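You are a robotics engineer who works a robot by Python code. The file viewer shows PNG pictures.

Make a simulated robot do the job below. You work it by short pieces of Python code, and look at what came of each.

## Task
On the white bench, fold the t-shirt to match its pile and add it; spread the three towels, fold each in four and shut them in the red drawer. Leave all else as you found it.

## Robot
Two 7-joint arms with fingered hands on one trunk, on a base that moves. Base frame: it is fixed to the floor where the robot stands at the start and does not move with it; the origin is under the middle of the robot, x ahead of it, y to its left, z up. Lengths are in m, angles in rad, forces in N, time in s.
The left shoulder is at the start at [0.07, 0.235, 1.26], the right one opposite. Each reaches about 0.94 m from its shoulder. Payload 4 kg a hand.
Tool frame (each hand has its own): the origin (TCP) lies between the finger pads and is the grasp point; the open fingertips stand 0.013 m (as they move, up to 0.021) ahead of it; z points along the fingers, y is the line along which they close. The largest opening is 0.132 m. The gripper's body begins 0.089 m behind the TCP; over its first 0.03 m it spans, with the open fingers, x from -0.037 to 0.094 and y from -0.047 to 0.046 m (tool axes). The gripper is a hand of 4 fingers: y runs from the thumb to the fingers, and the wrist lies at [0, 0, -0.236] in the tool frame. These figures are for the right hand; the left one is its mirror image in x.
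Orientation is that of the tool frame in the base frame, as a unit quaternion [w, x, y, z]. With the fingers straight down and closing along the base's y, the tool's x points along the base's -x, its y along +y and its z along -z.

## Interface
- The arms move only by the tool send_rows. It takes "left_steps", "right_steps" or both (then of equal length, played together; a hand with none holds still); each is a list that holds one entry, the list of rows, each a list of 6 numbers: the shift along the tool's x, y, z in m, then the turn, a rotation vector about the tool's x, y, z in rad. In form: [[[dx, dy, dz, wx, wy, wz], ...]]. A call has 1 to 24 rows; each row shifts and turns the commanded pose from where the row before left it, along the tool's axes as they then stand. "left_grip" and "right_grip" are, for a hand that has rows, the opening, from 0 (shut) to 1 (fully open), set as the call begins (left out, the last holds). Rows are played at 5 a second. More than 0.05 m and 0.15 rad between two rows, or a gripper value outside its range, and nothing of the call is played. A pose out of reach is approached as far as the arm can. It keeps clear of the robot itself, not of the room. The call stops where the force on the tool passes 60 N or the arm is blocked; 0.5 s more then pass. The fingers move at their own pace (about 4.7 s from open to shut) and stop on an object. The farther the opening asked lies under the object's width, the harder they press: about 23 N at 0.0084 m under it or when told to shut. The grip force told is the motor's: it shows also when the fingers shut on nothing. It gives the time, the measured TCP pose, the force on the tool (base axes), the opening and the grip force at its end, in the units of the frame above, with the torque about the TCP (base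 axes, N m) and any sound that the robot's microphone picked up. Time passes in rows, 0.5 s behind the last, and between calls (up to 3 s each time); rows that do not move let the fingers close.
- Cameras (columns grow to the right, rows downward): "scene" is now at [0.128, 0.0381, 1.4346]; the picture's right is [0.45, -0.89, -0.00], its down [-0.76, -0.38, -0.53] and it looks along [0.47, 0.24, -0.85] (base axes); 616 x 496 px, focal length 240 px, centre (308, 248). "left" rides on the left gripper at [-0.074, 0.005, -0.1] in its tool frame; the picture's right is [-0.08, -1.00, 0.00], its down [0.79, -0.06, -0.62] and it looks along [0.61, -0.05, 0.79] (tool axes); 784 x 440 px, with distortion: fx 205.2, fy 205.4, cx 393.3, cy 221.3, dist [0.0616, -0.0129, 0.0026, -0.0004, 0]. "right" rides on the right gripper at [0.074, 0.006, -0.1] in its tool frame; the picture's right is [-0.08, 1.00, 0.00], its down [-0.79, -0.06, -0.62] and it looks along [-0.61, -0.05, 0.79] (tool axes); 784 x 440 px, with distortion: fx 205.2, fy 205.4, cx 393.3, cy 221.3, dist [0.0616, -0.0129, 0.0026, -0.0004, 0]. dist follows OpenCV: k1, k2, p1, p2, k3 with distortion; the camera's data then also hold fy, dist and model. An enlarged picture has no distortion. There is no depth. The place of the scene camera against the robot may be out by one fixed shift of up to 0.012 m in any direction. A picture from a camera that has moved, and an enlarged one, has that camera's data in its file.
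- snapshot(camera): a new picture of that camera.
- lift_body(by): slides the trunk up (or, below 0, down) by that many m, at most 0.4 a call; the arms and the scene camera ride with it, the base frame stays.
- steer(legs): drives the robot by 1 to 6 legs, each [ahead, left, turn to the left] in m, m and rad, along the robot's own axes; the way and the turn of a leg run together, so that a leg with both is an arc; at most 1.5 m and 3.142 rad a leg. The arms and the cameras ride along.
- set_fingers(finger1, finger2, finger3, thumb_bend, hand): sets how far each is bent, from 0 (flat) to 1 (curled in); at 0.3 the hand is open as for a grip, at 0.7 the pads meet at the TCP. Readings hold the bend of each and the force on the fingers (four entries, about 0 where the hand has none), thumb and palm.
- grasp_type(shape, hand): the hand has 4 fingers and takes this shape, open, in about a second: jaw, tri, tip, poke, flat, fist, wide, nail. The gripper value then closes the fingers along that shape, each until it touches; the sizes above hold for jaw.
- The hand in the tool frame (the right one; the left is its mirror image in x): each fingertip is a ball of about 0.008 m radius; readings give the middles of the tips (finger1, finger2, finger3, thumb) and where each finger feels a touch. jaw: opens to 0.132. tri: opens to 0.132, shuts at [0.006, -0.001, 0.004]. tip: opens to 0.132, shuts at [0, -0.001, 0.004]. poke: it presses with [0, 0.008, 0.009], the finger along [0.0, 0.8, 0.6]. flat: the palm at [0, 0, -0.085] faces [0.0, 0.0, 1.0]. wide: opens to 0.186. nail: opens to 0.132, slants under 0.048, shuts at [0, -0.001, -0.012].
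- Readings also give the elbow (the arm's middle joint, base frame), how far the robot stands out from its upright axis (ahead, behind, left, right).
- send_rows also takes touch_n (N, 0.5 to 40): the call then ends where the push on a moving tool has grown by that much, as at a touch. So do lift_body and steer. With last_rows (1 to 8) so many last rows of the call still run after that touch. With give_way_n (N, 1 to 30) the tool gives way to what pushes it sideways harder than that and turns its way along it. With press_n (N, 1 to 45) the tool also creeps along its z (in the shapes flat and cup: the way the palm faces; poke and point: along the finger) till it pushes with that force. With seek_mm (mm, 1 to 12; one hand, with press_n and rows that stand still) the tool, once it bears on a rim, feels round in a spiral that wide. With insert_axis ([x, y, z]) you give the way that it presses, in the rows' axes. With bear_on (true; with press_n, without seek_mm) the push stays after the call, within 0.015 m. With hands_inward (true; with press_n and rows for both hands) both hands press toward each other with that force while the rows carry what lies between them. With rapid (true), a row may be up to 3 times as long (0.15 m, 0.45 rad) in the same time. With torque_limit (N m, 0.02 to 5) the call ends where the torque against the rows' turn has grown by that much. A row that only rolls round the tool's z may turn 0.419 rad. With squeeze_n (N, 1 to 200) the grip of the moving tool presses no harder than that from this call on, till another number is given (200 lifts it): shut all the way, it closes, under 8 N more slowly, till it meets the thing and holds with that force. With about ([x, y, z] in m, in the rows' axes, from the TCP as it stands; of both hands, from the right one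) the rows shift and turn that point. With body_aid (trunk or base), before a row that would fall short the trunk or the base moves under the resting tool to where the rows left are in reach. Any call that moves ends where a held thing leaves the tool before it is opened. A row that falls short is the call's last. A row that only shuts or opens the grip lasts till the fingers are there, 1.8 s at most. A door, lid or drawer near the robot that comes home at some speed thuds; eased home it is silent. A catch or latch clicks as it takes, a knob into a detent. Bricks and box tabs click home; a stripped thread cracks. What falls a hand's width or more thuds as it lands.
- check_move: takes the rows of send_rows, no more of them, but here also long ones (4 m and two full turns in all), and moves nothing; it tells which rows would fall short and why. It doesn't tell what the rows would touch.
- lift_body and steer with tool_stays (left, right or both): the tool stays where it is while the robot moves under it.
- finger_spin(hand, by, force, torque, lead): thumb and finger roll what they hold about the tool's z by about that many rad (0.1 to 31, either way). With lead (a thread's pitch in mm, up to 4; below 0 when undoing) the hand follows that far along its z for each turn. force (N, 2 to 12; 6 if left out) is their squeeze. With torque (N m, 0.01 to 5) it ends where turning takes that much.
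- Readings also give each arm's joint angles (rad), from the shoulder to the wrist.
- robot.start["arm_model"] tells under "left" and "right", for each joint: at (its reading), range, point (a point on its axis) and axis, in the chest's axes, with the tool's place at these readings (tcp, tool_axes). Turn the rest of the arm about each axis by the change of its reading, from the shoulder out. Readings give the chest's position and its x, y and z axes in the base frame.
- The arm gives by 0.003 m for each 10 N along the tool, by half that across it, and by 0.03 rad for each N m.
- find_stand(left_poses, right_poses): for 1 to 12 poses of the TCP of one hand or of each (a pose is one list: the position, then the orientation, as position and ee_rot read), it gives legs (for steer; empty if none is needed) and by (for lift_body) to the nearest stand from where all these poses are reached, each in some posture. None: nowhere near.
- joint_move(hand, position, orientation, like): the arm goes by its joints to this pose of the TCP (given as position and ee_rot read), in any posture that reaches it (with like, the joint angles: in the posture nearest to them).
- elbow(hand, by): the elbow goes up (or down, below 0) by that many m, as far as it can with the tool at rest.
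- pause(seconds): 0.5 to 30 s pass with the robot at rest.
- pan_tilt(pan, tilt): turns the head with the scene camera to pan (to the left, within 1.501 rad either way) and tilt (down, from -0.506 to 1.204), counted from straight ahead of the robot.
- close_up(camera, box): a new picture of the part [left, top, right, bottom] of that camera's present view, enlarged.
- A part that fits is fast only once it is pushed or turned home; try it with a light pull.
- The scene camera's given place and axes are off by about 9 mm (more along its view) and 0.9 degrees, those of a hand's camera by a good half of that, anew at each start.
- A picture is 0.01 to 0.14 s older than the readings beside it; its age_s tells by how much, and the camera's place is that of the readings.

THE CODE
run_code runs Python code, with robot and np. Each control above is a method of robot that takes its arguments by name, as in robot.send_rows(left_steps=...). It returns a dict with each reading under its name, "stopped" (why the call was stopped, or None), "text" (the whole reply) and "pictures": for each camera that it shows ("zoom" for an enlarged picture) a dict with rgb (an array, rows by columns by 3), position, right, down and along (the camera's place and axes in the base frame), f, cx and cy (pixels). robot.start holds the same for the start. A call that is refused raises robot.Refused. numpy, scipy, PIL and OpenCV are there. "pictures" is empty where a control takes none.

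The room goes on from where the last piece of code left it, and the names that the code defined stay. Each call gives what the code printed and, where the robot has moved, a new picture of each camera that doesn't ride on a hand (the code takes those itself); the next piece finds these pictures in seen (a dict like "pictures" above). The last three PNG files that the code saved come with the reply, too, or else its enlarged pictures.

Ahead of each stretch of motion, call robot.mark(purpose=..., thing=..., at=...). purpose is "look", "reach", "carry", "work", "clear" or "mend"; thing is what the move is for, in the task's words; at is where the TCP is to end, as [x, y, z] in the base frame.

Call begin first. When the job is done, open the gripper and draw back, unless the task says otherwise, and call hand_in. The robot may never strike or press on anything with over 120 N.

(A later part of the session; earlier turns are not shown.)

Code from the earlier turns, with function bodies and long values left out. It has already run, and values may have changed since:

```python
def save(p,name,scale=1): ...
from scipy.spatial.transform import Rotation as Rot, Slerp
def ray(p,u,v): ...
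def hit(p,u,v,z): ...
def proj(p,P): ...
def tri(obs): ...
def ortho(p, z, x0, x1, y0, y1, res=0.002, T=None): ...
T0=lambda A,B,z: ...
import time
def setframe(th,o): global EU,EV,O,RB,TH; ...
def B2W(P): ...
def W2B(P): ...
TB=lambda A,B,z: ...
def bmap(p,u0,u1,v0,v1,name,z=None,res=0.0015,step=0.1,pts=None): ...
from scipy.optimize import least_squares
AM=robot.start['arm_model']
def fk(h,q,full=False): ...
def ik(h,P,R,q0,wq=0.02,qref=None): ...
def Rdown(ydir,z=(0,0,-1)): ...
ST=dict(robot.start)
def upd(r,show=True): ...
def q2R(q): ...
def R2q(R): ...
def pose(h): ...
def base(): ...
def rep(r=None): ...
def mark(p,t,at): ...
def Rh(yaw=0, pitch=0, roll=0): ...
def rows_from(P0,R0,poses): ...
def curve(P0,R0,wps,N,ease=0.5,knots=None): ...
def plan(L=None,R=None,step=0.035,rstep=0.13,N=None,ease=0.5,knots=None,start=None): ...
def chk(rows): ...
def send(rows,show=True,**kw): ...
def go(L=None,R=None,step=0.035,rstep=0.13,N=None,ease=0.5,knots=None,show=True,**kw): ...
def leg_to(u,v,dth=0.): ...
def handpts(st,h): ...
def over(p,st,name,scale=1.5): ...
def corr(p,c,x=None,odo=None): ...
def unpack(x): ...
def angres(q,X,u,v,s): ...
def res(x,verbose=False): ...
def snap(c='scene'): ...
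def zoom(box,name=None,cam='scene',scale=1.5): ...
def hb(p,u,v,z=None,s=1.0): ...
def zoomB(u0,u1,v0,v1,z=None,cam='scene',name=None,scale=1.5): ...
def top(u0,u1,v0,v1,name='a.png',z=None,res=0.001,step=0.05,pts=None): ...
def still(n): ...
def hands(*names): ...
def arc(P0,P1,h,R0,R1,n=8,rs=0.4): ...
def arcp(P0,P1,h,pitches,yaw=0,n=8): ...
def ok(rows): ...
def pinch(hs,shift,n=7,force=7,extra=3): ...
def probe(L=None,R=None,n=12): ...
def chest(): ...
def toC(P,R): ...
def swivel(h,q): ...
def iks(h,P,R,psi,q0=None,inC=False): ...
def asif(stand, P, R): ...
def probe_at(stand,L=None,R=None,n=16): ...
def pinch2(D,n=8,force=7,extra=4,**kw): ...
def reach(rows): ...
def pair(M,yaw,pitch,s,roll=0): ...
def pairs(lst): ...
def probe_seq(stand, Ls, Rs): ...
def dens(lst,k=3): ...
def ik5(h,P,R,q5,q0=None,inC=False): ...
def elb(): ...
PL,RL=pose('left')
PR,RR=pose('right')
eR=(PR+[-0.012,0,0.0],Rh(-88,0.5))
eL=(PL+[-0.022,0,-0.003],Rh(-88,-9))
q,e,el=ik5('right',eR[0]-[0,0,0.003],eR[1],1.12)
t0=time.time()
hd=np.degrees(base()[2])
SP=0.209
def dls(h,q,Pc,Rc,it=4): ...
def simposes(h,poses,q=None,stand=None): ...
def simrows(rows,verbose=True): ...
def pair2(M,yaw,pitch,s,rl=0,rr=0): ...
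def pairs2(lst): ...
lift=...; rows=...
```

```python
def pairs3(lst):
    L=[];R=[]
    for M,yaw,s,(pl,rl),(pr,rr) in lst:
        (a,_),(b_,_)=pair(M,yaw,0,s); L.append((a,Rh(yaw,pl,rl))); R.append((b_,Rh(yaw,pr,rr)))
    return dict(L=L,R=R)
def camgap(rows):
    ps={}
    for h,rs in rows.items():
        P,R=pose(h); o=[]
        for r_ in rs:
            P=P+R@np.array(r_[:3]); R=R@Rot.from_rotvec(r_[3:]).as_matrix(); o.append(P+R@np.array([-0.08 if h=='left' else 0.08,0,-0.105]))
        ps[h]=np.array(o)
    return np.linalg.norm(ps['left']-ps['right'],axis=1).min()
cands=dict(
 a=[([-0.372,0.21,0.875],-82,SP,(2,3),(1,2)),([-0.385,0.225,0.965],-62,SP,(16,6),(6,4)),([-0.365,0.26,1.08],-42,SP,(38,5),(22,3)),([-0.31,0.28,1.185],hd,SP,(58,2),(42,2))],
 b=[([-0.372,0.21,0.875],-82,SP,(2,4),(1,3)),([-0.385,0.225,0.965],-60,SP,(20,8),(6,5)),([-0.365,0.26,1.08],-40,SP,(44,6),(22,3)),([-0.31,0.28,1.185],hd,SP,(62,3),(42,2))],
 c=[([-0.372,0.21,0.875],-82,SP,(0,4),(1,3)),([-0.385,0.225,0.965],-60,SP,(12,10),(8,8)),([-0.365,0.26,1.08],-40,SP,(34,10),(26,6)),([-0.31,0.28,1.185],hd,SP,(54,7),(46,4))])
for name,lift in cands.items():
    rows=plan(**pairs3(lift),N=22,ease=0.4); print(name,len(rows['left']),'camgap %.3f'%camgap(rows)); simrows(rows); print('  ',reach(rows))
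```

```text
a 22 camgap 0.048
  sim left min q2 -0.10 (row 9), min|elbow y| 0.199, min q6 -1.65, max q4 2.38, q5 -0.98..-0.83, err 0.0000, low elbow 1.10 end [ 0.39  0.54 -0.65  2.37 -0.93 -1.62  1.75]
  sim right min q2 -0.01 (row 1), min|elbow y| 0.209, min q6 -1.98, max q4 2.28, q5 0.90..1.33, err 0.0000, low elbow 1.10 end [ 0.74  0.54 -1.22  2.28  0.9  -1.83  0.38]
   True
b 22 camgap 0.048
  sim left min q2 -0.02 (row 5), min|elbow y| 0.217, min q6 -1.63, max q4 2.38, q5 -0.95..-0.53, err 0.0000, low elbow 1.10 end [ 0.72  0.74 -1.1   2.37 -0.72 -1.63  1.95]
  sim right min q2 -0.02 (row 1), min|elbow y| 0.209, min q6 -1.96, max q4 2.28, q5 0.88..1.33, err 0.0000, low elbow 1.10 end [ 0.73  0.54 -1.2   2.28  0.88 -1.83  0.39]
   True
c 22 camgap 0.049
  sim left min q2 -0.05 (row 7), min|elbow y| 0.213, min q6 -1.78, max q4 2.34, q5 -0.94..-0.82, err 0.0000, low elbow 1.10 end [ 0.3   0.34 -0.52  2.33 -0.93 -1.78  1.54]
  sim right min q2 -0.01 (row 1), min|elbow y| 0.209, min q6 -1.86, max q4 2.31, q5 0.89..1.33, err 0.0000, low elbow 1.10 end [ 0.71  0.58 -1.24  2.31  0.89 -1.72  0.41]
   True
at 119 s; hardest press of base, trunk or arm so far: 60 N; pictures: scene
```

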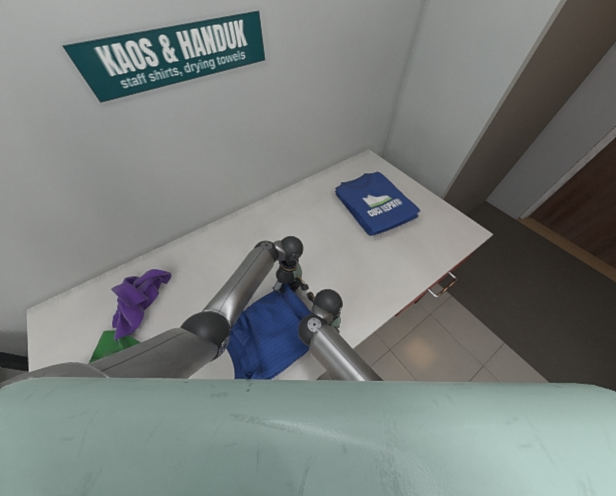

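```python
t0=time.time()
mark('carry','folded t-shirt',[0.12,0.33,0.865])
rows=plan(**pairs3(cands['c']),N=23,ease=0.5)
send(rows)
print(elb()); hands()
for h in('left','right'):
    t=np.array(ST[h+'_fingertips']); print(h,'gap f2-thumb %.4f'%np.linalg.norm(t[1]-t[3]),t[:,1])
zoom([200,120,440,380],'a.png')
print(time.time()-t0)
```

```text
t=124.1 stopped=None base=[-0.596 -0.165 -0.616] chestz=1.449
  l P=[-0.3958  0.3394  1.1825] y=[0.34 0.48 0.81] z=[ 0.37  0.73 -0.58] F=[1.  0.1 0.1] op=0.0061 gf=22.8 ff=[0.0, 0.0, 0.1, 0.0, 0.0, 0.1] q=[ 0.3   0.35 -0.54  2.35 -0.92 -1.79  1.54]
  r P=[-0.2275  0.2188  1.1844] y=[0.39 0.57 0.72] z=[ 0.36  0.63 -0.69] F=[-0.3 -1.1  0.5] op=0.0097 gf=23.1 ff=[0.1, 0.1, 0.0, 0.1, 0.0, 0.0] q=[ 0.66  0.59 -1.18  2.34  0.72 -1.71  0.52]
   left joints allow a turn about the tool's z of [4.538, -1.571]
   right joints allow a turn about the tool's z of [2.618, -3.84]
   hardest press of base, trunk or arm so far 60 N
   stops so far 1
{'left': array([ 0.19 ,  0.34 , -0.308]), 'right': array([ 0.262, -0.405, -0.232])}
left gap f2-thumb 0.0261 [ 0.0033  0.0122 -0.011  -0.013 ]
right gap f2-thumb 0.0274 [-0.0007  0.0052 -0.001  -0.0219]
244.83000779151917
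at 125 s; hardest press of base, trunk or arm so far: 60 N; pictures: scene, h.png, a.png
```

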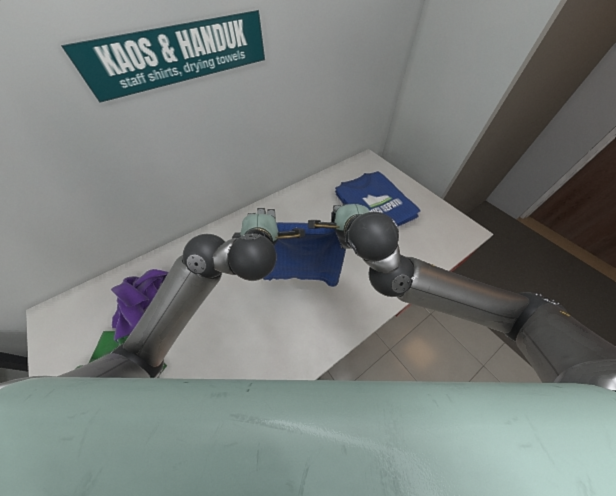

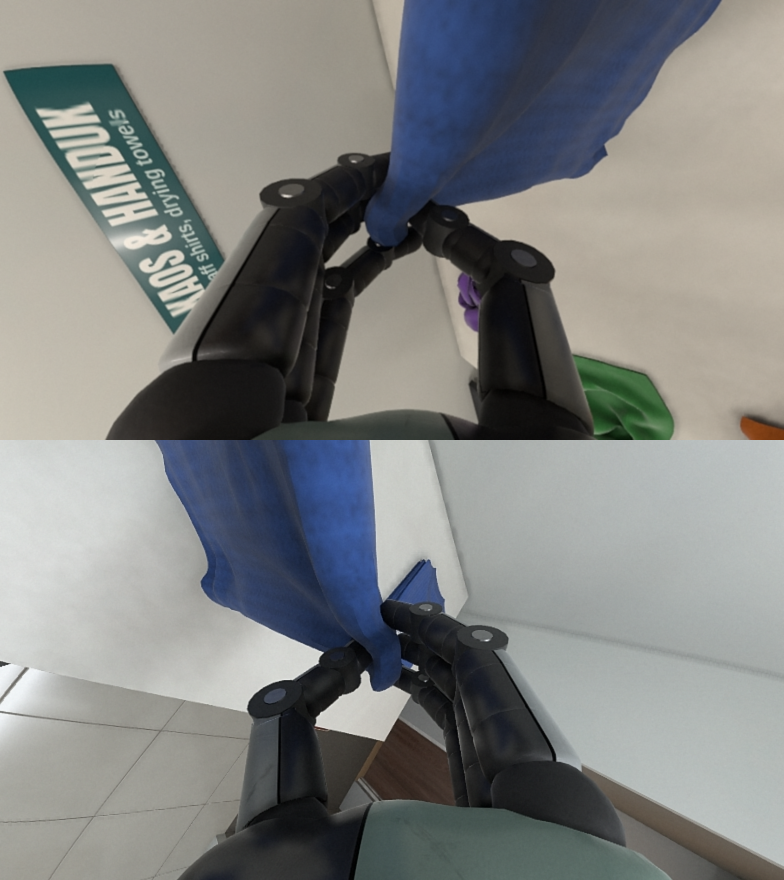

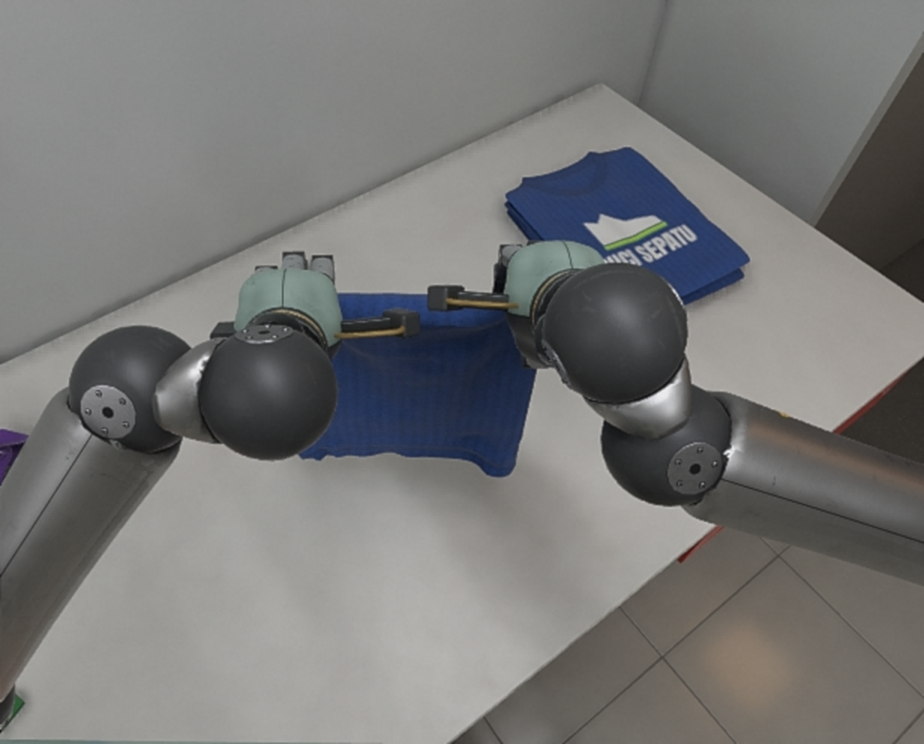

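```python
t0=time.time()
zq=zoom([200,120,440,380]); Lp=snap('left');Rp=snap('right')
for obs in([(zq,500/1.5,475/1.5),(Rp,205,145)],[(zq,312/1.5,460/1.5),(Lp,605,152)]):
    X,e=tri(obs);print(W2B(X),e)
zoom([480,0,760,220],'a.png',cam='left',scale=1.2);zoom([130,0,400,220],'b.png',cam='right',scale=1.2)
print(leg_to(0.15,-0.20,np.radians(-7)))
```

```text
[-0.2603  0.1874  0.9045] [0.002353704846383388, 0.002353704846383252]
[-0.4296  0.3366  0.8934] [0.002094021860192857, 0.0020940218601929626]
[0.23847211193049406, -0.7155392565058967, 0.4936007575957055]
at 125 s; hardest press of base, trunk or arm so far: 60 N; pictures: a.png, b.png
```

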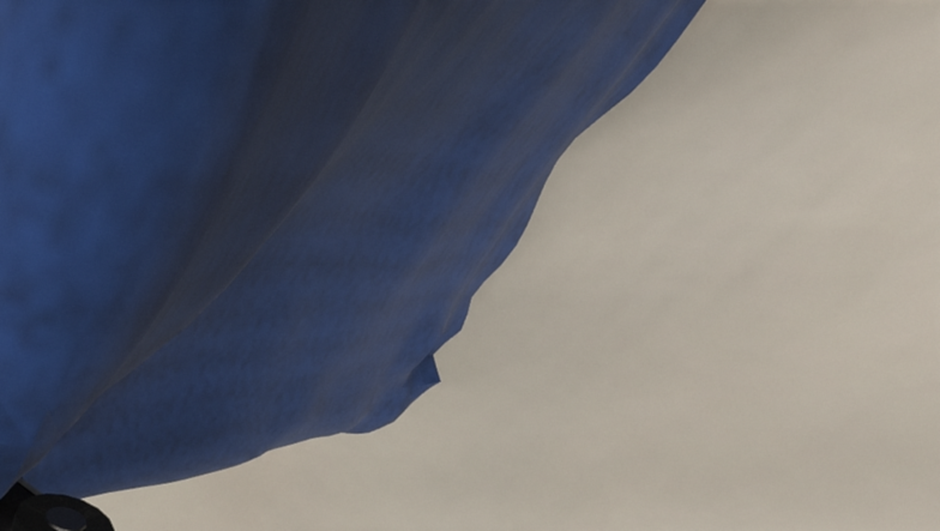

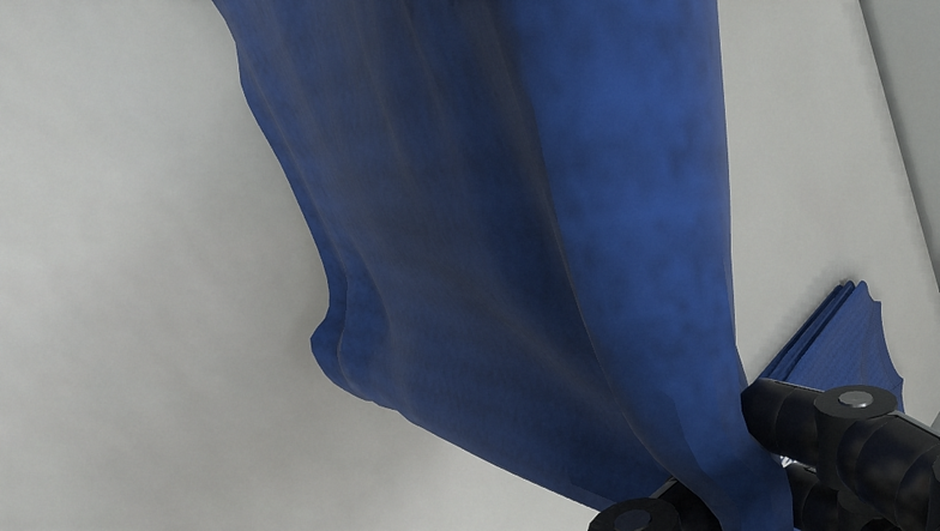

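```python
t0=time.time()
r=upd(robot.steer(legs=[leg_to(0.15,-0.20,np.radians(-7))]))
hands()
p=top(-0.15,0.65,-0.05,0.85,z=0.832,res=0.001)
print(elb(),time.time()-t0)
```

```text
t=129.5 stopped=None base=[ 0.175 -0.212 -0.14 ] chestz=1.449
  l P=[0.1228 0.3299 1.1826] y=[0.08 0.58 0.81] z=[-0.01  0.81 -0.58] F=[0.7 0.5 0.7] op=0.0059 gf=22.7 ff=[0.1, 0.0, 0.0, 0.0, 0.1, 0.0] q=[ 0.3   0.35 -0.54  2.35 -0.92 -1.78  1.55]
  r P=[0.3282 0.3001 1.1843] y=[0.09 0.68 0.72] z=[ 0.03  0.73 -0.69] F=[-0.1 -0.8  0.3] op=0.0088 gf=22.5 ff=[0.1, 0.0, 0.1, 0.1, 0.0, 0.0] q=[ 0.66  0.59 -1.18  2.34  0.72 -1.71  0.52]
   hardest press of base, trunk or arm so far 60 N
   stops so far 1
{'left': array([ 0.191,  0.34 , -0.307]), 'right': array([ 0.262, -0.407, -0.233])} 169.3758156299591
at 130 s; hardest press of base, trunk or arm so far: 60 N; pictures: scene, h.png, a.png
```

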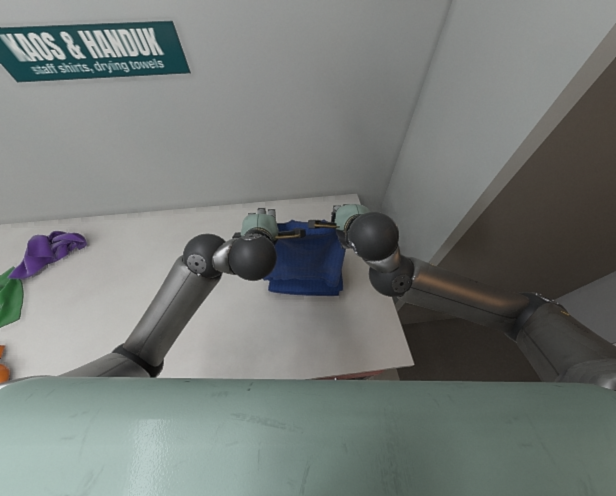

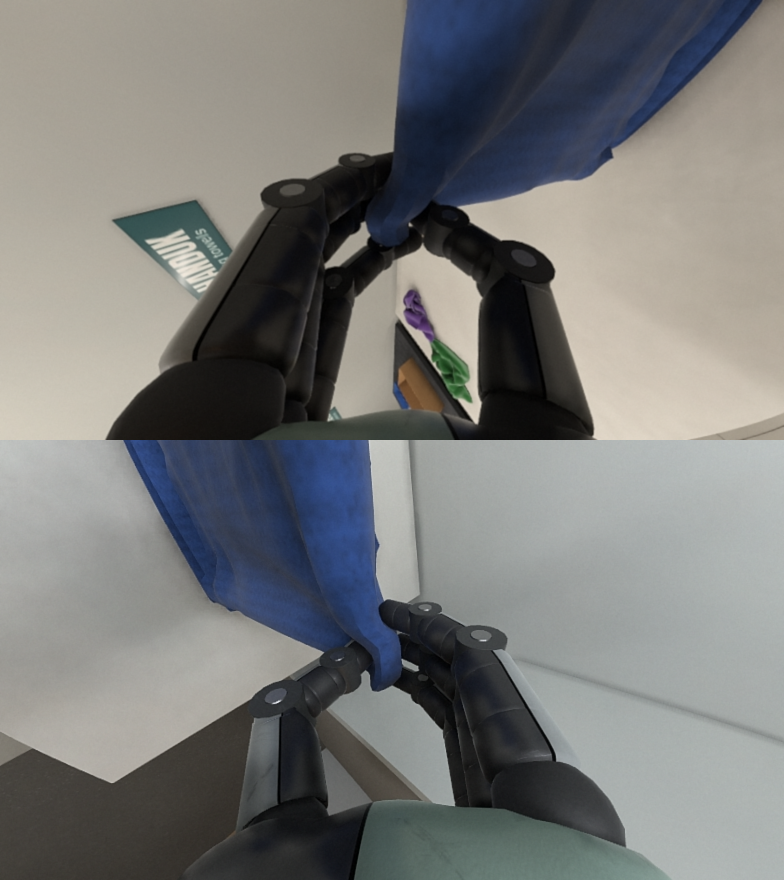

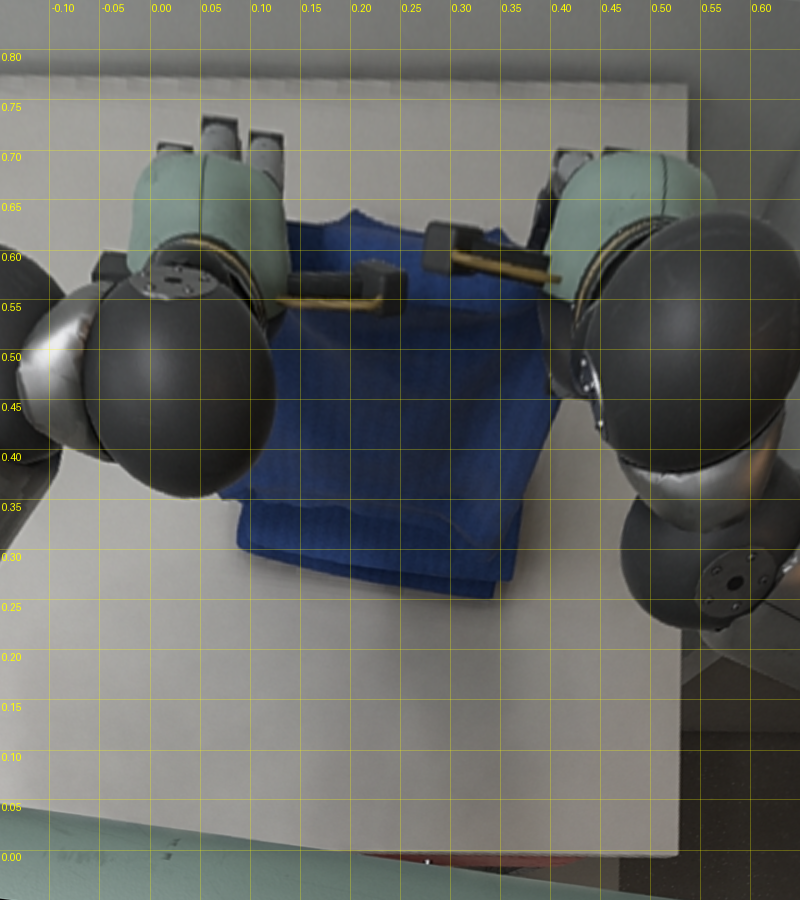

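```python
t0=time.time()
N0=np.array([0.224,0.283,0]); e_=np.array([np.sin(np.radians(8)),np.cos(np.radians(8)),0])
def Ms(s,z): return N0+e_*s+[0,0,z]
SP=0.207
out=[(Ms(0.22,1.19),-8,SP,(58,5),(52,0)),(Ms(0.395,1.18),-8,SP,(62,3),(60,-3))]
lay=[(Ms(0.385,1.15),-8,SP,(61,3),(59,-3)),(Ms(0.345,1.125),-8,SP,(58,3),(56,-3)),(Ms(0.29,1.09),-8,SP,(54,2),(52,-2)),(Ms(0.20,1.01),-8,SP,(46,2),(44,-1)),(Ms(0.11,0.925),-8,SP,(38,1),(36,0)),(Ms(0.032,0.862),-8,SP,(32,0),(30,0))]
ro=plan(**pairs3(out),N=14,ease=1.0); simrows(ro); print(camgap(ro)); ok(ro)
w=pairs3(out+lay)
ra=plan(**w,N=40); simrows(ra); print(camgap(ra))
print(probe_seq(None,w['L'],w['R']))
```

```text
sim left min q2 0.32 (row 14), min|elbow y| 0.313, min q6 -1.76, max q4 2.33, q5 -0.98..-0.33, err 0.0000, low elbow 1.14 end [ 1.28  0.32 -1.42  1.02 -0.33 -0.76  1.64]
  sim right min q2 -0.15 (row 14), min|elbow y| 0.173, min q6 -1.70, max q4 2.32, q5 0.37..0.80, err 0.0000, low elbow 1.17 end [ 0.85 -0.15 -0.35  0.94  0.37 -0.79  0.06]
0.036398729241973994
14 rows: every row is in reach
left fingertips at the last pose, as now bent (base frame): [[1.158, 0.475, 1.18], [1.158, 0.499, 1.187], [1.136, 0.518, 1.17], [1.141, 0.495, 1.167]]
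right fingertips at the last pose, as now bent (base frame): [[1.189, 0.318, 1.177], [1.197, 0.296, 1.181], [1.196, 0.272, 1.178], [1.181, 0.293, 1.161]]
  sim left min q2 0.32 (row 18), min|elbow y| 0.313, min q6 -1.75, max q4 2.31, q5 -0.97..-0.28, err 0.0000, low elbow 1.15 end [ 0.73  0.62 -1.52  1.65 -0.38 -1.01  1.85]
  sim right min q2 -0.15 (row 18), min|elbow y| 0.175, min q6 -1.69, max q4 2.30, q5 0.36..0.80, err 0.0000, low elbow 1.10 end [-0.03  0.01 -0.52  1.59  0.52 -1.04 -0.  ]
0.03643114266589905
every row is in reach
at 131 s; hardest press of base, trunk or arm so far: 60 N; pictures: scene
```

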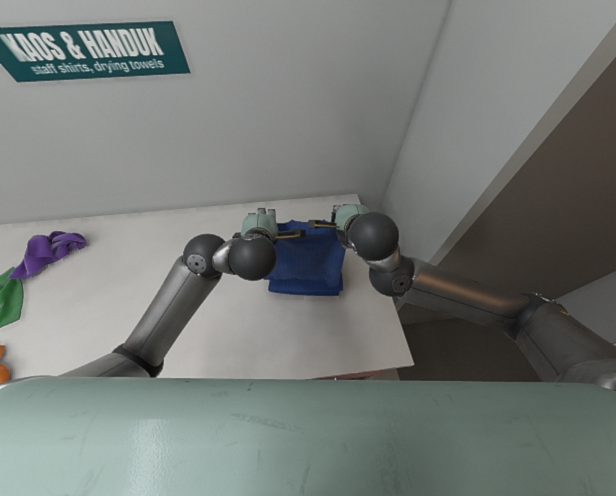

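```python
t0=time.time()
out=[(Ms(0.22,1.19),-8,SP,(58,1),(52,-3)),(Ms(0.395,1.18),-8,SP,(64,-3),(58,-8))]
lay=[(Ms(0.385,1.15),-8,SP,(63,-3),(57,-8)),(Ms(0.345,1.125),-8,SP,(60,-3),(54,-7)),(Ms(0.29,1.09),-8,SP,(56,-2),(50,-6)),(Ms(0.20,1.01),-8,SP,(47,-2),(42,-4)),(Ms(0.11,0.925),-8,SP,(39,-1),(35,-2)),(Ms(0.032,0.862),-8,SP,(33,0),(29,0))]
ro=plan(**pairs3(out),N=14,ease=1.0); o=simrows(ro); print(camgap(ro))
w=pairs3(out+lay); ra=plan(**w,N=40); o=simrows(ra); print(camgap(ra))
if o['right'][0][:,1].min()>-0.1 and o['left'][0][:,1].min()>-0.1 and ok(ro):
    mark('carry','folded t-shirt',w['L'][-1][0])
    send(ro); print(elb())
    hands(); zq=zoom([220,130,420,320],'a.png')
    p=top(-0.05,0.55,0.15,0.85,z=0.832,res=0.0008,name='b.png')
print(time.time()-t0)
```

```text
sim left min q2 0.36 (row 1), min|elbow y| 0.334, min q6 -1.76, max q4 2.33, q5 -0.97..-0.24, err 0.0000, low elbow 1.14 end [ 1.22  0.38 -1.35  1.07 -0.24 -0.65  1.52]
  sim right min q2 -0.13 (row 14), min|elbow y| 0.177, min q6 -1.70, max q4 2.32, q5 0.42..0.78, err 0.0000, low elbow 1.18 end [ 0.93 -0.13 -0.52  0.85  0.42 -0.87  0.2 ]
0.04122283840555447
  sim left min q2 0.36 (row 1), min|elbow y| 0.332, min q6 -1.75, max q4 2.31, q5 -0.97..-0.20, err 0.0000, low elbow 1.15 end [ 0.66  0.62 -1.46  1.66 -0.29 -1.03  1.73]
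  sim right min q2 -0.12 (row 18), min|elbow y| 0.178, min q6 -1.69, max q4 2.30, q5 0.41..0.78, err 0.0000, low elbow 1.10 end [ 0.    0.07 -0.57  1.59  0.46 -1.09  0.13]
0.04113550356634652
0.16089200973510742
at 131 s; hardest press of base, trunk or arm so far: 60 N; pictures: none, as the robot has not moved
```

```python
t0=time.time()
def bodyclear(h,E):
    sg=1 if h=='left' else -1; s=np.array([0.066,0.235*sg,0]); m=1
    for e in np.atleast_2d(E):
        pts=s+(e-s)*np.linspace(0,1,30)[:,None]; k=(pts[:,0]<0.17)&(pts[:,2]>-0.2)
        m=min(m,(pts[k,1]*sg).min())
    return round(float(m-0.196),3)
print({h:bodyclear(h,o[h][1]) for h in o})
if min(bodyclear(h,o[h][1]) for h in o)>0.012 and ok(ro):
    mark('carry','folded t-shirt',w['L'][-1][0])
    send(ro); print(elb())
    hands(); zq=zoom([220,130,420,320],'a.png')
    p=top(-0.05,0.55,0.15,0.85,z=0.832,res=0.0008,name='b.png')
print(time.time()-t0)
```

```text
{'left': 0.039, 'right': 0.019}
14 rows: every row is in reach
left fingertips at the last pose, as now bent (base frame): [[1.156, 0.475, 1.181], [1.159, 0.499, 1.187], [1.139, 0.518, 1.169], [1.142, 0.495, 1.166]]
right fingertips at the last pose, as now bent (base frame): [[1.191, 0.317, 1.176], [1.197, 0.295, 1.181], [1.195, 0.272, 1.179], [1.18, 0.292, 1.161]]
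t=134.8 stopped=None base=[ 0.176 -0.212 -0.14 ] chestz=1.449
  l P=[0.1775 0.6879 1.1785] y=[0.06 0.44 0.9 ] z=[ 0.17  0.88 -0.44] F=[0.7 0.7 0.5] op=0.0059 gf=22.9 ff=[0.0, 0.0, 0.1, 0.0, 0.0, 0.0] q=[ 1.18  0.39 -1.28  1.11 -0.24 -0.7   1.46]
  r P=[0.382  0.6596 1.1795] y=[0.07 0.53 0.85] z=[ 0.25  0.81 -0.53] F=[-0.4 -1.4  0.9] op=0.0081 gf=22.8 ff=[0.0, 0.0, 0.1, 0.0, 0.1, 0.0] q=[ 0.91 -0.09 -0.56  0.91  0.42 -0.91  0.23]
   left joints allow a turn about the tool's z of [5.585, -3.316]
   right joints allow a turn about the tool's z of [1.047, -5.76]
   hardest press of base, trunk or arm so far 60 N
   stops so far 1
{'left': array([ 0.375,  0.338, -0.117]), 'right': array([ 0.352, -0.187, -0.188])}
167.63665556907654
at 136 s; hardest press of base, trunk or arm so far: 60 N; pictures: scene, h.png, a.png, b.png
```

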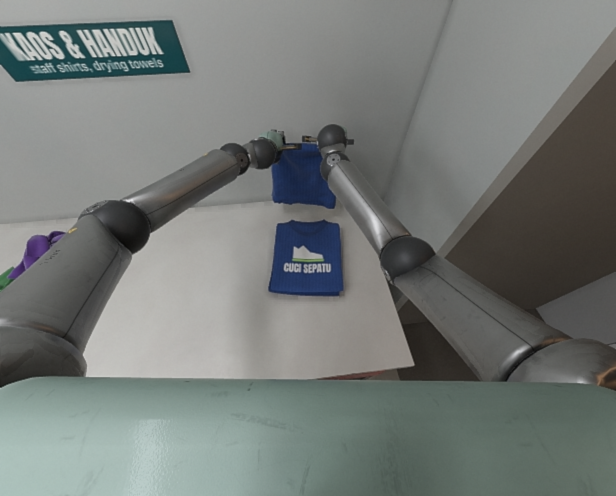

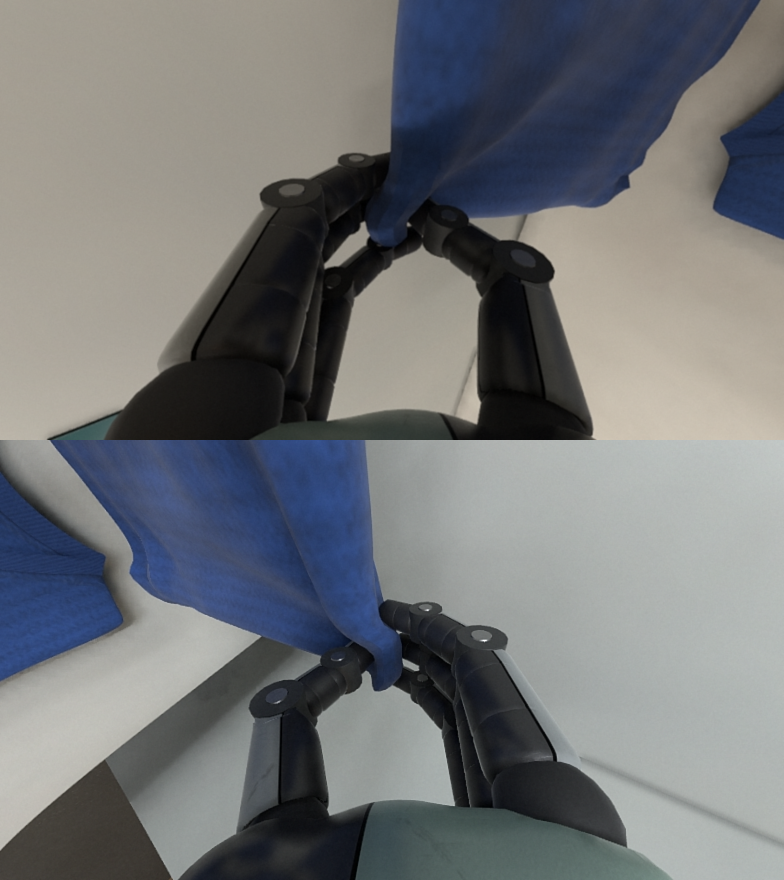

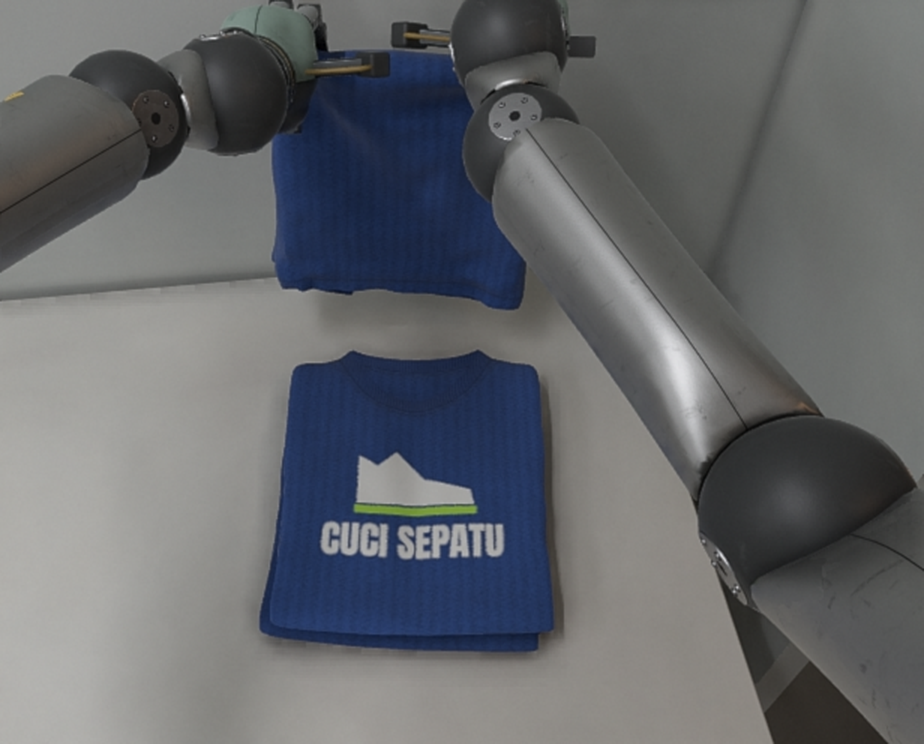

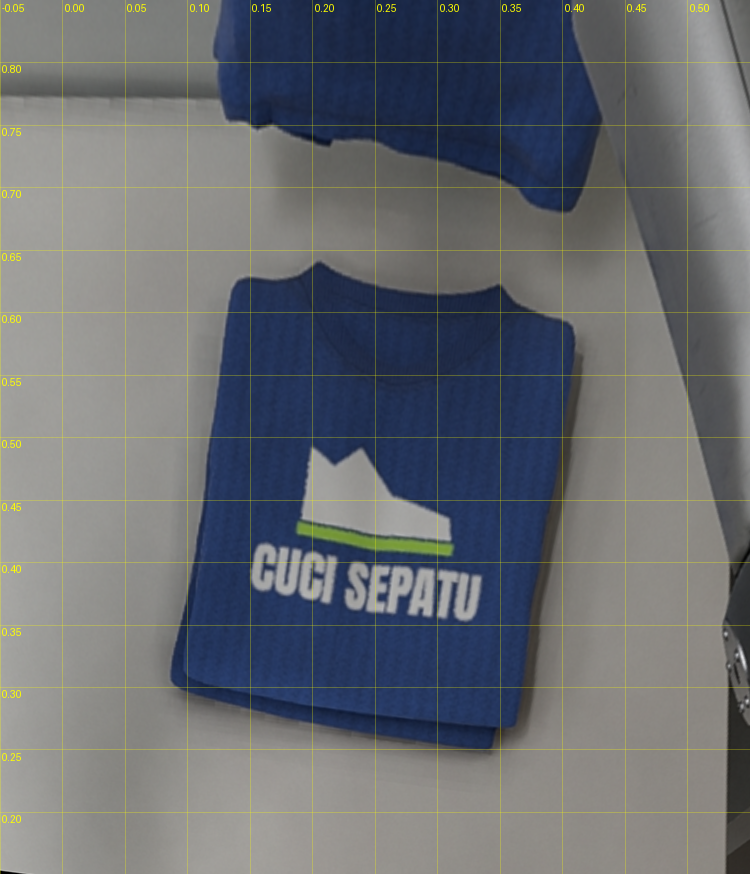

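```python
t0=time.time()
Lp=snap('left');Rp=snap('right')
N0=np.array([0.229,0.284,0]); a=np.radians(7.7); e_=np.array([np.sin(a),np.cos(a),0]); n_=np.array([np.cos(a),-np.sin(a),0])
for obs in([(zq,512/1.5,307/1.5),(Rp,133,135)],[(zq,283/1.5,286/1.5),(Lp,628,188)],[(zq,352/1.5,293/1.5),(Lp,645,150)]):
    X,e=tri(obs);X=W2B(X);print('s %.3f side %.3f z %.3f'%((X-N0)@e_,(X-N0)@n_,X[2]),np.round(e,4))
for h in('left','right'):
    X=pose(h)[0];print(h,'s %.3f side %.3f z %.3f'%((X-N0)@e_,(X-N0)@n_,X[2]))
```

```text
s 0.361 side 0.102 z 0.888 [0.0082 0.0082]
s 0.382 side -0.136 z 0.900 [0.0092 0.0092]
s 0.393 side -0.080 z 0.882 [0.0107 0.0107]
left s 0.393 side -0.105 z 1.179
right s 0.393 side 0.101 z 1.179
at 136 s; hardest press of base, trunk or arm so far: 60 N; pictures: none, as the robot has not moved
```

```python
t0=time.time()
def Ms(s,z,side=0): return N0+e_*s+n_*side+[0,0,z]
Y=-7.7
lay=[(Ms(0.393,1.14,0.012),Y,SP,(63,-3),(57,-8)),(Ms(0.378,1.115,0.015),Y,SP,(62,-3),(56,-8)),(Ms(0.33,1.098,0.015),Y,SP,(59,-3),(53,-7)),(Ms(0.27,1.063,0.013),Y,SP,(54,-2),(48,-6)),(Ms(0.19,0.995,0.009),Y,SP,(47,-2),(42,-4)),(Ms(0.11,0.92,0.005),Y,SP,(39,-1),(35,-2)),(Ms(0.040,0.864,0.002),Y,SP,(33,0),(29,0))]
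rows=plan(**pairs3(lay),N=24,ease=0.3); o=simrows(rows); cl=min(bodyclear(h,o[h][1]) for h in o); print(cl,camgap(rows))
if cl>0.012 and ok(rows):
    send(rows); print(elb())
    hands(); zq=zoom([220,170,420,340],'a.png')
    p=top(-0.05,0.55,0.15,0.75,z=0.85,res=0.0008,name='b.png')
print(time.time()-t0)
```

```text
sim left min q2 0.32 (row 3), min|elbow y| 0.313, min q6 -1.04, max q4 1.64, q5 -0.31..-0.14, err 0.0000, low elbow 1.21 end [ 0.63  0.6  -1.41  1.64 -0.29 -1.04  1.69]
  sim right min q2 -0.10 (row 1), min|elbow y| 0.187, min q6 -1.13, max q4 1.60, q5 0.37..0.49, err 0.0000, low elbow 1.10 end [ 0.02  0.1  -0.57  1.6   0.4  -1.1   0.18]
0.022 0.042907734545384844
24 rows: every row is in reach
left fingertips at the last pose, as now bent (base frame): [[0.813, 0.397, 0.861], [0.817, 0.422, 0.864], [0.79, 0.439, 0.857], [0.793, 0.416, 0.855]]
right fingertips at the last pose, as now bent (base frame): [[0.842, 0.24, 0.86], [0.853, 0.219, 0.861], [0.852, 0.195, 0.859], [0.829, 0.214, 0.852]]
t=140.9 stopped=None base=[ 0.176 -0.212 -0.14 ] chestz=1.450
  l P=[0.1347 0.3391 0.8675] y=[0.11 0.83 0.55] z=[ 0.08  0.55 -0.83] F=[1.3 2.8 8.5] op=0.0060 gf=23.1 ff=[0.1, 0.0, 0.1, 0.0, 0.0, 0.0] q=[ 0.63  0.6  -1.4   1.65 -0.28 -1.04  1.69]
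  r P=[0.3388 0.31   0.8669] y=[0.12 0.86 0.49] z=[ 0.06  0.49 -0.87] F=[-0.1  0.8  5.7] op=0.0082 gf=23.1 ff=[0.1, 0.1, 0.0, 0.0, 0.1, 0.0] q=[ 0.01  0.09 -0.56  1.6   0.41 -1.09  0.16]
   left joints allow a turn about the tool's z of [5.934, -3.142]
   right joints allow a turn about the tool's z of [0.698, -5.934]
   hardest press of base, trunk or arm so far 60 N
   stops so far 1
{'left': array([ 0.252,  0.405, -0.241]), 'right': array([ 0.1  , -0.25 , -0.347])}
238.16201281547546
at 141 s; hardest press of base, trunk or arm so far: 60 N; pictures: scene, h.png, a.png, b.png
```

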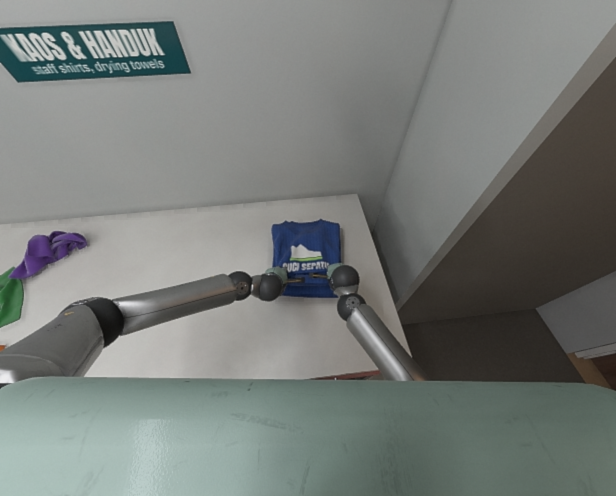

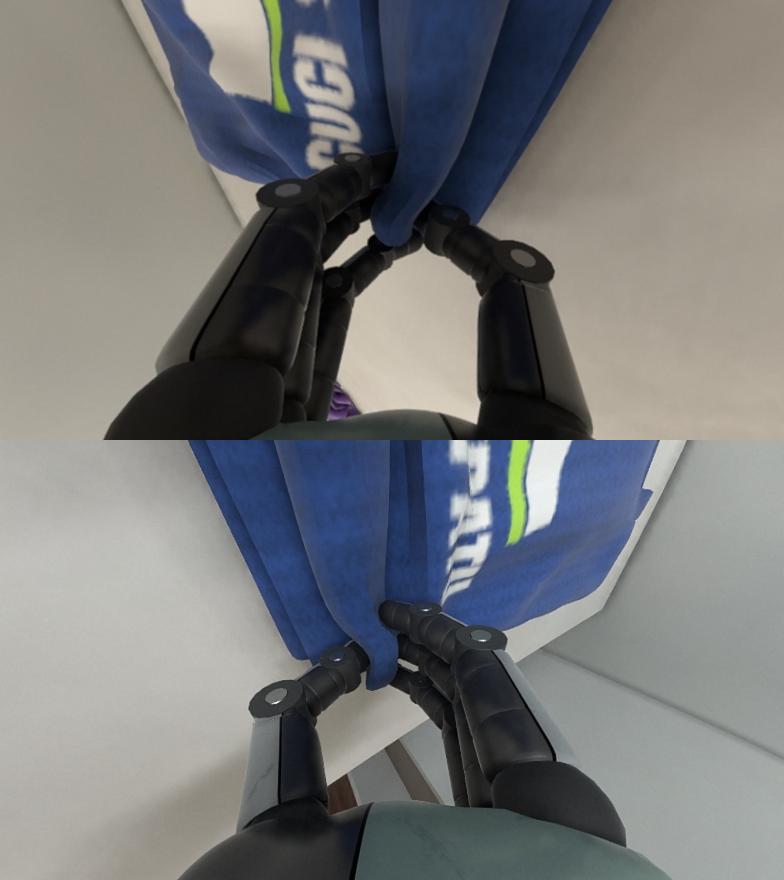

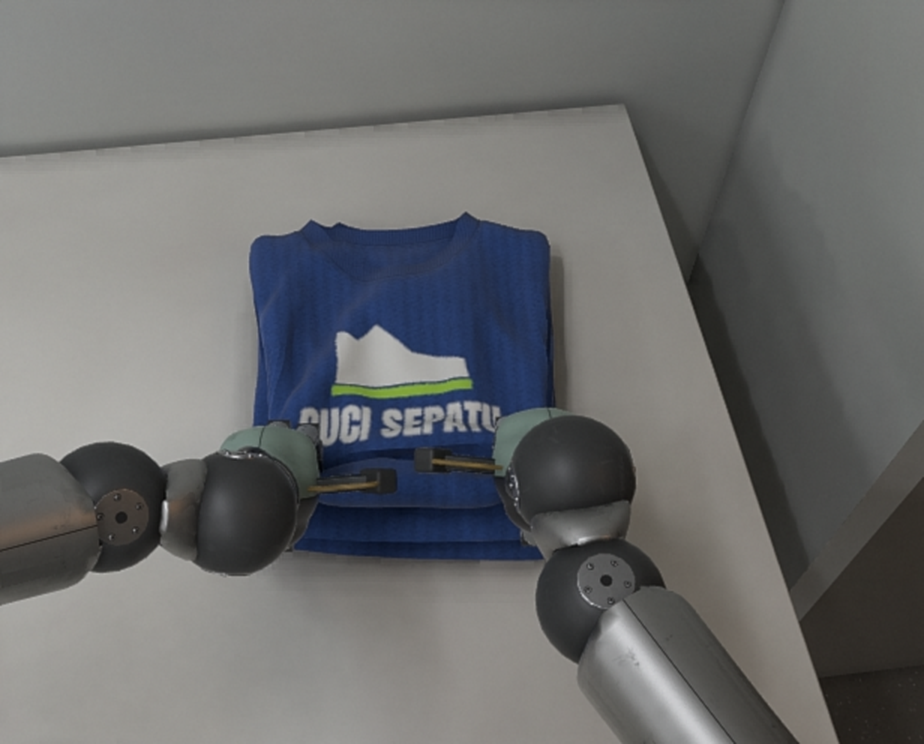

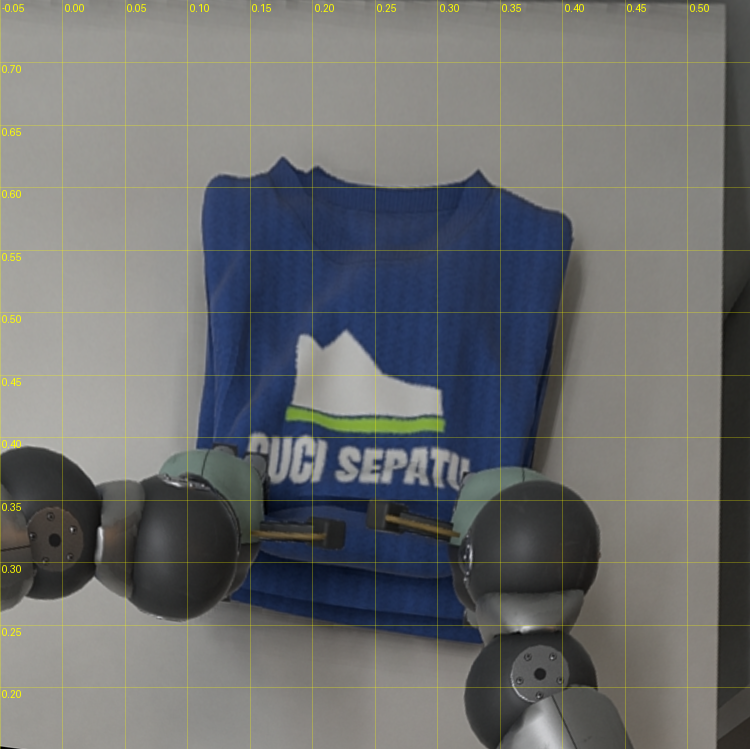

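```python
t0=time.time()
PL,RL=pose('left');PR,RR=pose('right')
def rel(P,R,ro): 
    p1=P+R[:,1]*0.013+[0,0,0.004]
    return [(p1,R),(p1-e_*0.05+[0,0,0.002],Rh(Y,26)),(p1-e_*0.11+[ro*0.3,0,0.012],Rh(Y,20)),(p1-e_*0.15+[ro,0,0.07],Rh(Y,14))]
mark('clear','folded t-shirt',PL-e_*0.15+[-0.06,0,0.08])
rows=plan(L=rel(PL,RL,-0.07),R=rel(PR,RR,0.03),N=17,knots=[0,0.36,0.58,0.78,1],ease=0); o=simrows(rows); cl=min(bodyclear(h,o[h][1]) for h in o); print(cl,camgap(rows))
if cl>0.012 and ok(rows):
    send(rows,left_grip=0.42,right_grip=0.42); print(elb())
    hands(); zq=zoom([235,190,385,320],'a.png')
    p=top(-0.05,0.55,0.15,0.75,z=0.85,res=0.0008,name='b.png')
print(time.time()-t0)
```

```text
sim left min q2 0.58 (row 10), min|elbow y| 0.401, min q6 -1.17, max q4 2.10, q5 -1.46..-0.31, err 0.0000, low elbow 1.17 end [ 0.69  0.79 -1.22  2.1  -1.46 -0.89  2.69]
  sim right min q2 0.07 (row 4), min|elbow y| 0.246, min q6 -1.65, max q4 2.09, q5 0.40..0.60, err 0.0000, low elbow 1.10 end [-0.06  0.34 -0.71  2.09  0.6  -1.65  0.17]
0.039 0.04484164948352589
17 rows: every row is in reach
left fingertips at the last pose, as now bent (base frame): [[0.655, 0.434, 0.941], [0.657, 0.458, 0.941], [0.628, 0.476, 0.943], [0.63, 0.453, 0.94]]
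right fingertips at the last pose, as now bent (base frame): [[0.716, 0.183, 0.941], [0.726, 0.161, 0.941], [0.725, 0.137, 0.941], [0.701, 0.156, 0.937]]
t=145.7 stopped=None base=[ 0.176 -0.212 -0.14 ] chestz=1.449
  l P=[0.0453 0.201  0.9448] y=[0.13 0.96 0.24] z=[ 0.03  0.24 -0.97] F=[ 0.3 -0.3  0.8] op=0.0556 gf=0.0 ff=[0.1, 0.0, 0.0, 0.0, 0.0, 0.0] q=[ 0.7   0.79 -1.24  2.11 -1.46 -0.89  2.7 ]
  r P=[0.3495 0.1746 0.9451] y=[0.13 0.96 0.24] z=[ 0.03  0.23 -0.97] F=[ 0.4 -0.5  0.1] op=0.0559 gf=0.1 ff=[0.0, 0.0, 0.0, 0.0, 0.1, 0.1] q=[-0.06  0.34 -0.7   2.09  0.57 -1.66  0.19]
   left joints allow a turn about the tool's z of [5.934, -0.349]
   right joints allow a turn about the tool's z of [3.142, -4.189]
   hardest press of base, trunk or arm so far 60 N
   stops so far 1
{'left': array([ 0.246,  0.462, -0.194]), 'right': array([ 0.07 , -0.332, -0.335])}
119.35240387916565
at 146 s; hardest press of base, trunk or arm so far: 60 N; pictures: scene, h.png, a.png, b.png
```

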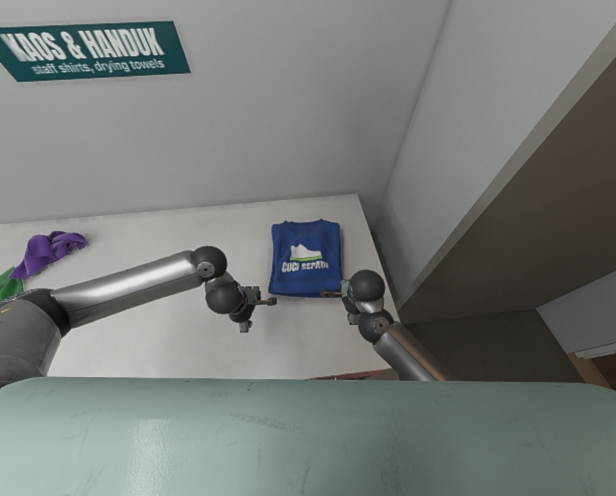

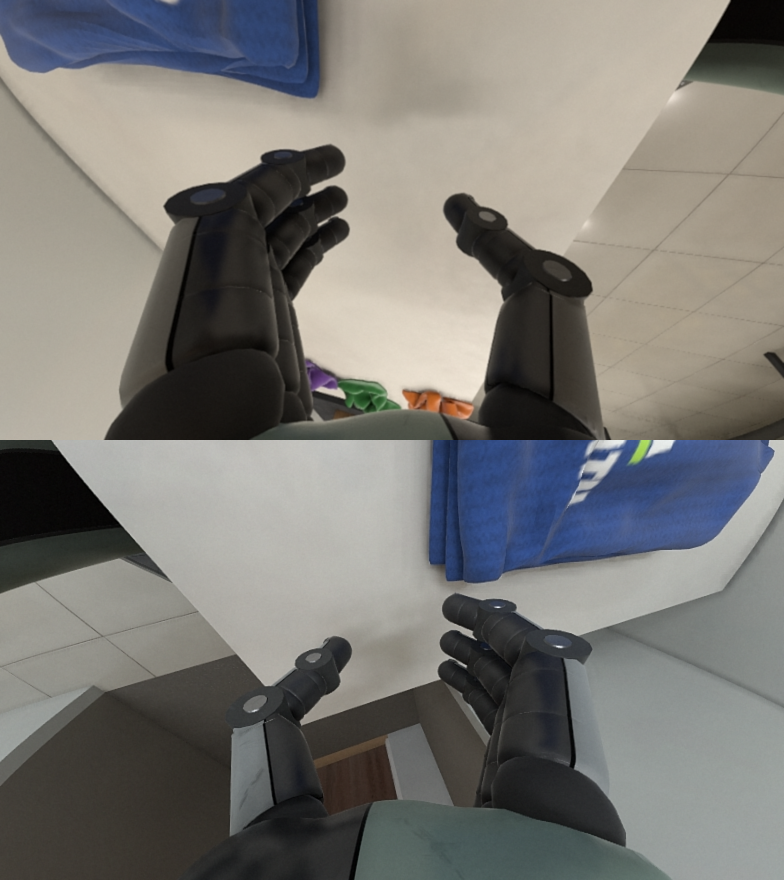

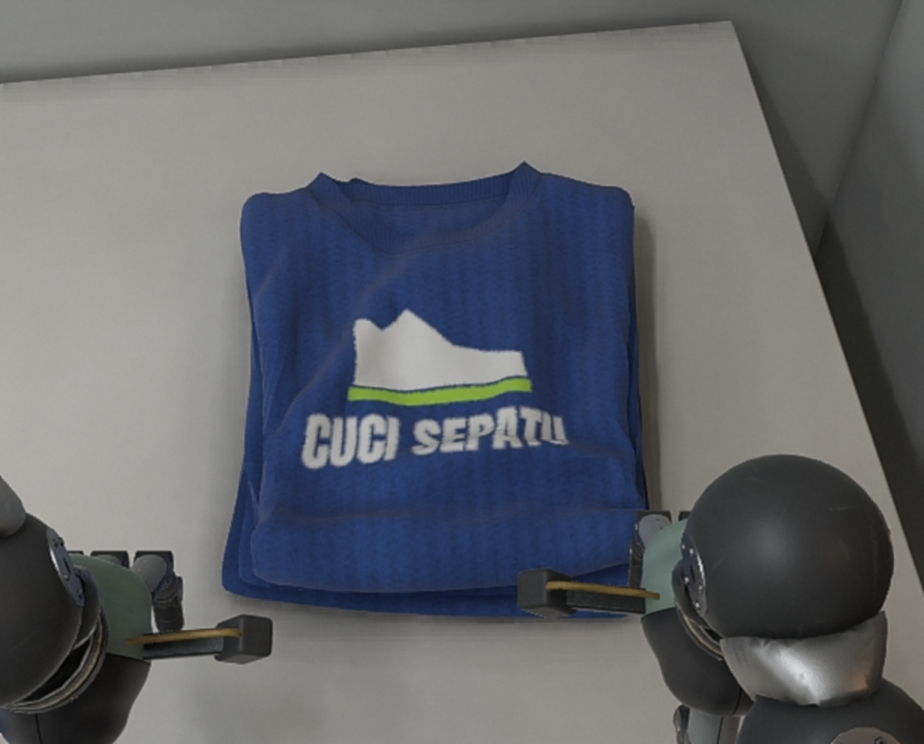

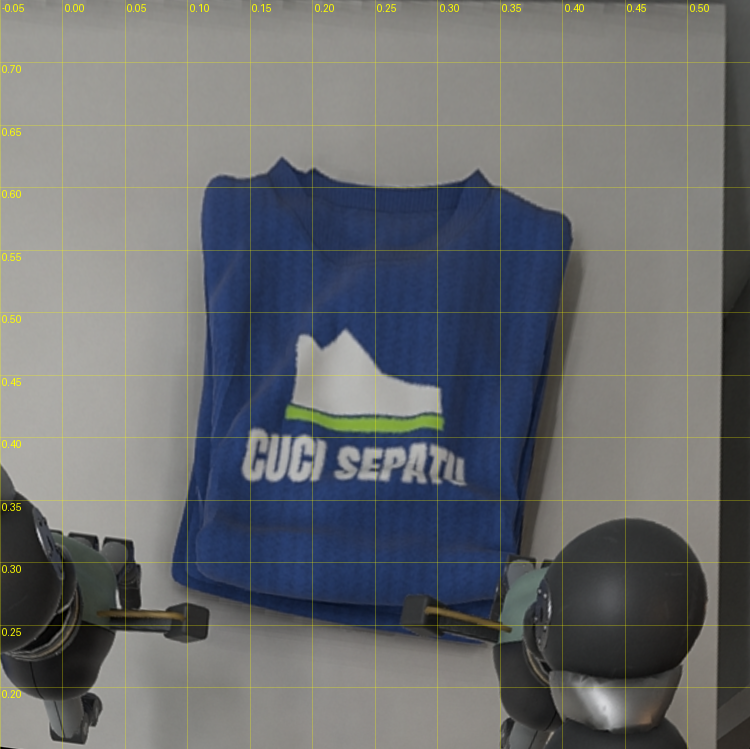

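```python
t0=time.time()
mark('reach','towels',[-0.85,0.13,0.945])
r=upd(robot.steer(legs=[leg_to(-0.72,-0.33,0)]))
S3=snap()
p=top(-1.3,0.1,-0.1,0.9,res=0.0012)
hands()
print(elb(),time.time()-t0)
```

```text
t=150.7 stopped=None base=[-0.753 -0.338 -0.013] chestz=1.449
  l P=[-0.9303  0.0529  0.9447] y=[0.01 0.97 0.24] z=[-0.    0.24 -0.97] F=[ 0.2 -0.3  1. ] op=0.0556 gf=0.1 ff=[0.1, 0.0, 0.0, 0.1, 0.0, 0.1] q=[ 0.7   0.79 -1.24  2.11 -1.46 -0.89  2.7 ]
  r P=[-0.6255  0.0644  0.9448] y=[0.01 0.97 0.23] z=[ 0.    0.23 -0.97] F=[ 0.5 -0.2  0.2] op=0.0559 gf=0.0 ff=[0.0, 0.0, 0.1, 0.0, 0.0, 0.1] q=[-0.06  0.34 -0.7   2.09  0.57 -1.66  0.19]
   hardest press of base, trunk or arm so far 60 N
   stops so far 1
{'left': array([ 0.246,  0.463, -0.194]), 'right': array([ 0.07 , -0.33 , -0.335])} 8.402777194976807
at 151 s; hardest press of base, trunk or arm so far: 60 N; pictures: scene, a.png, h.png
```

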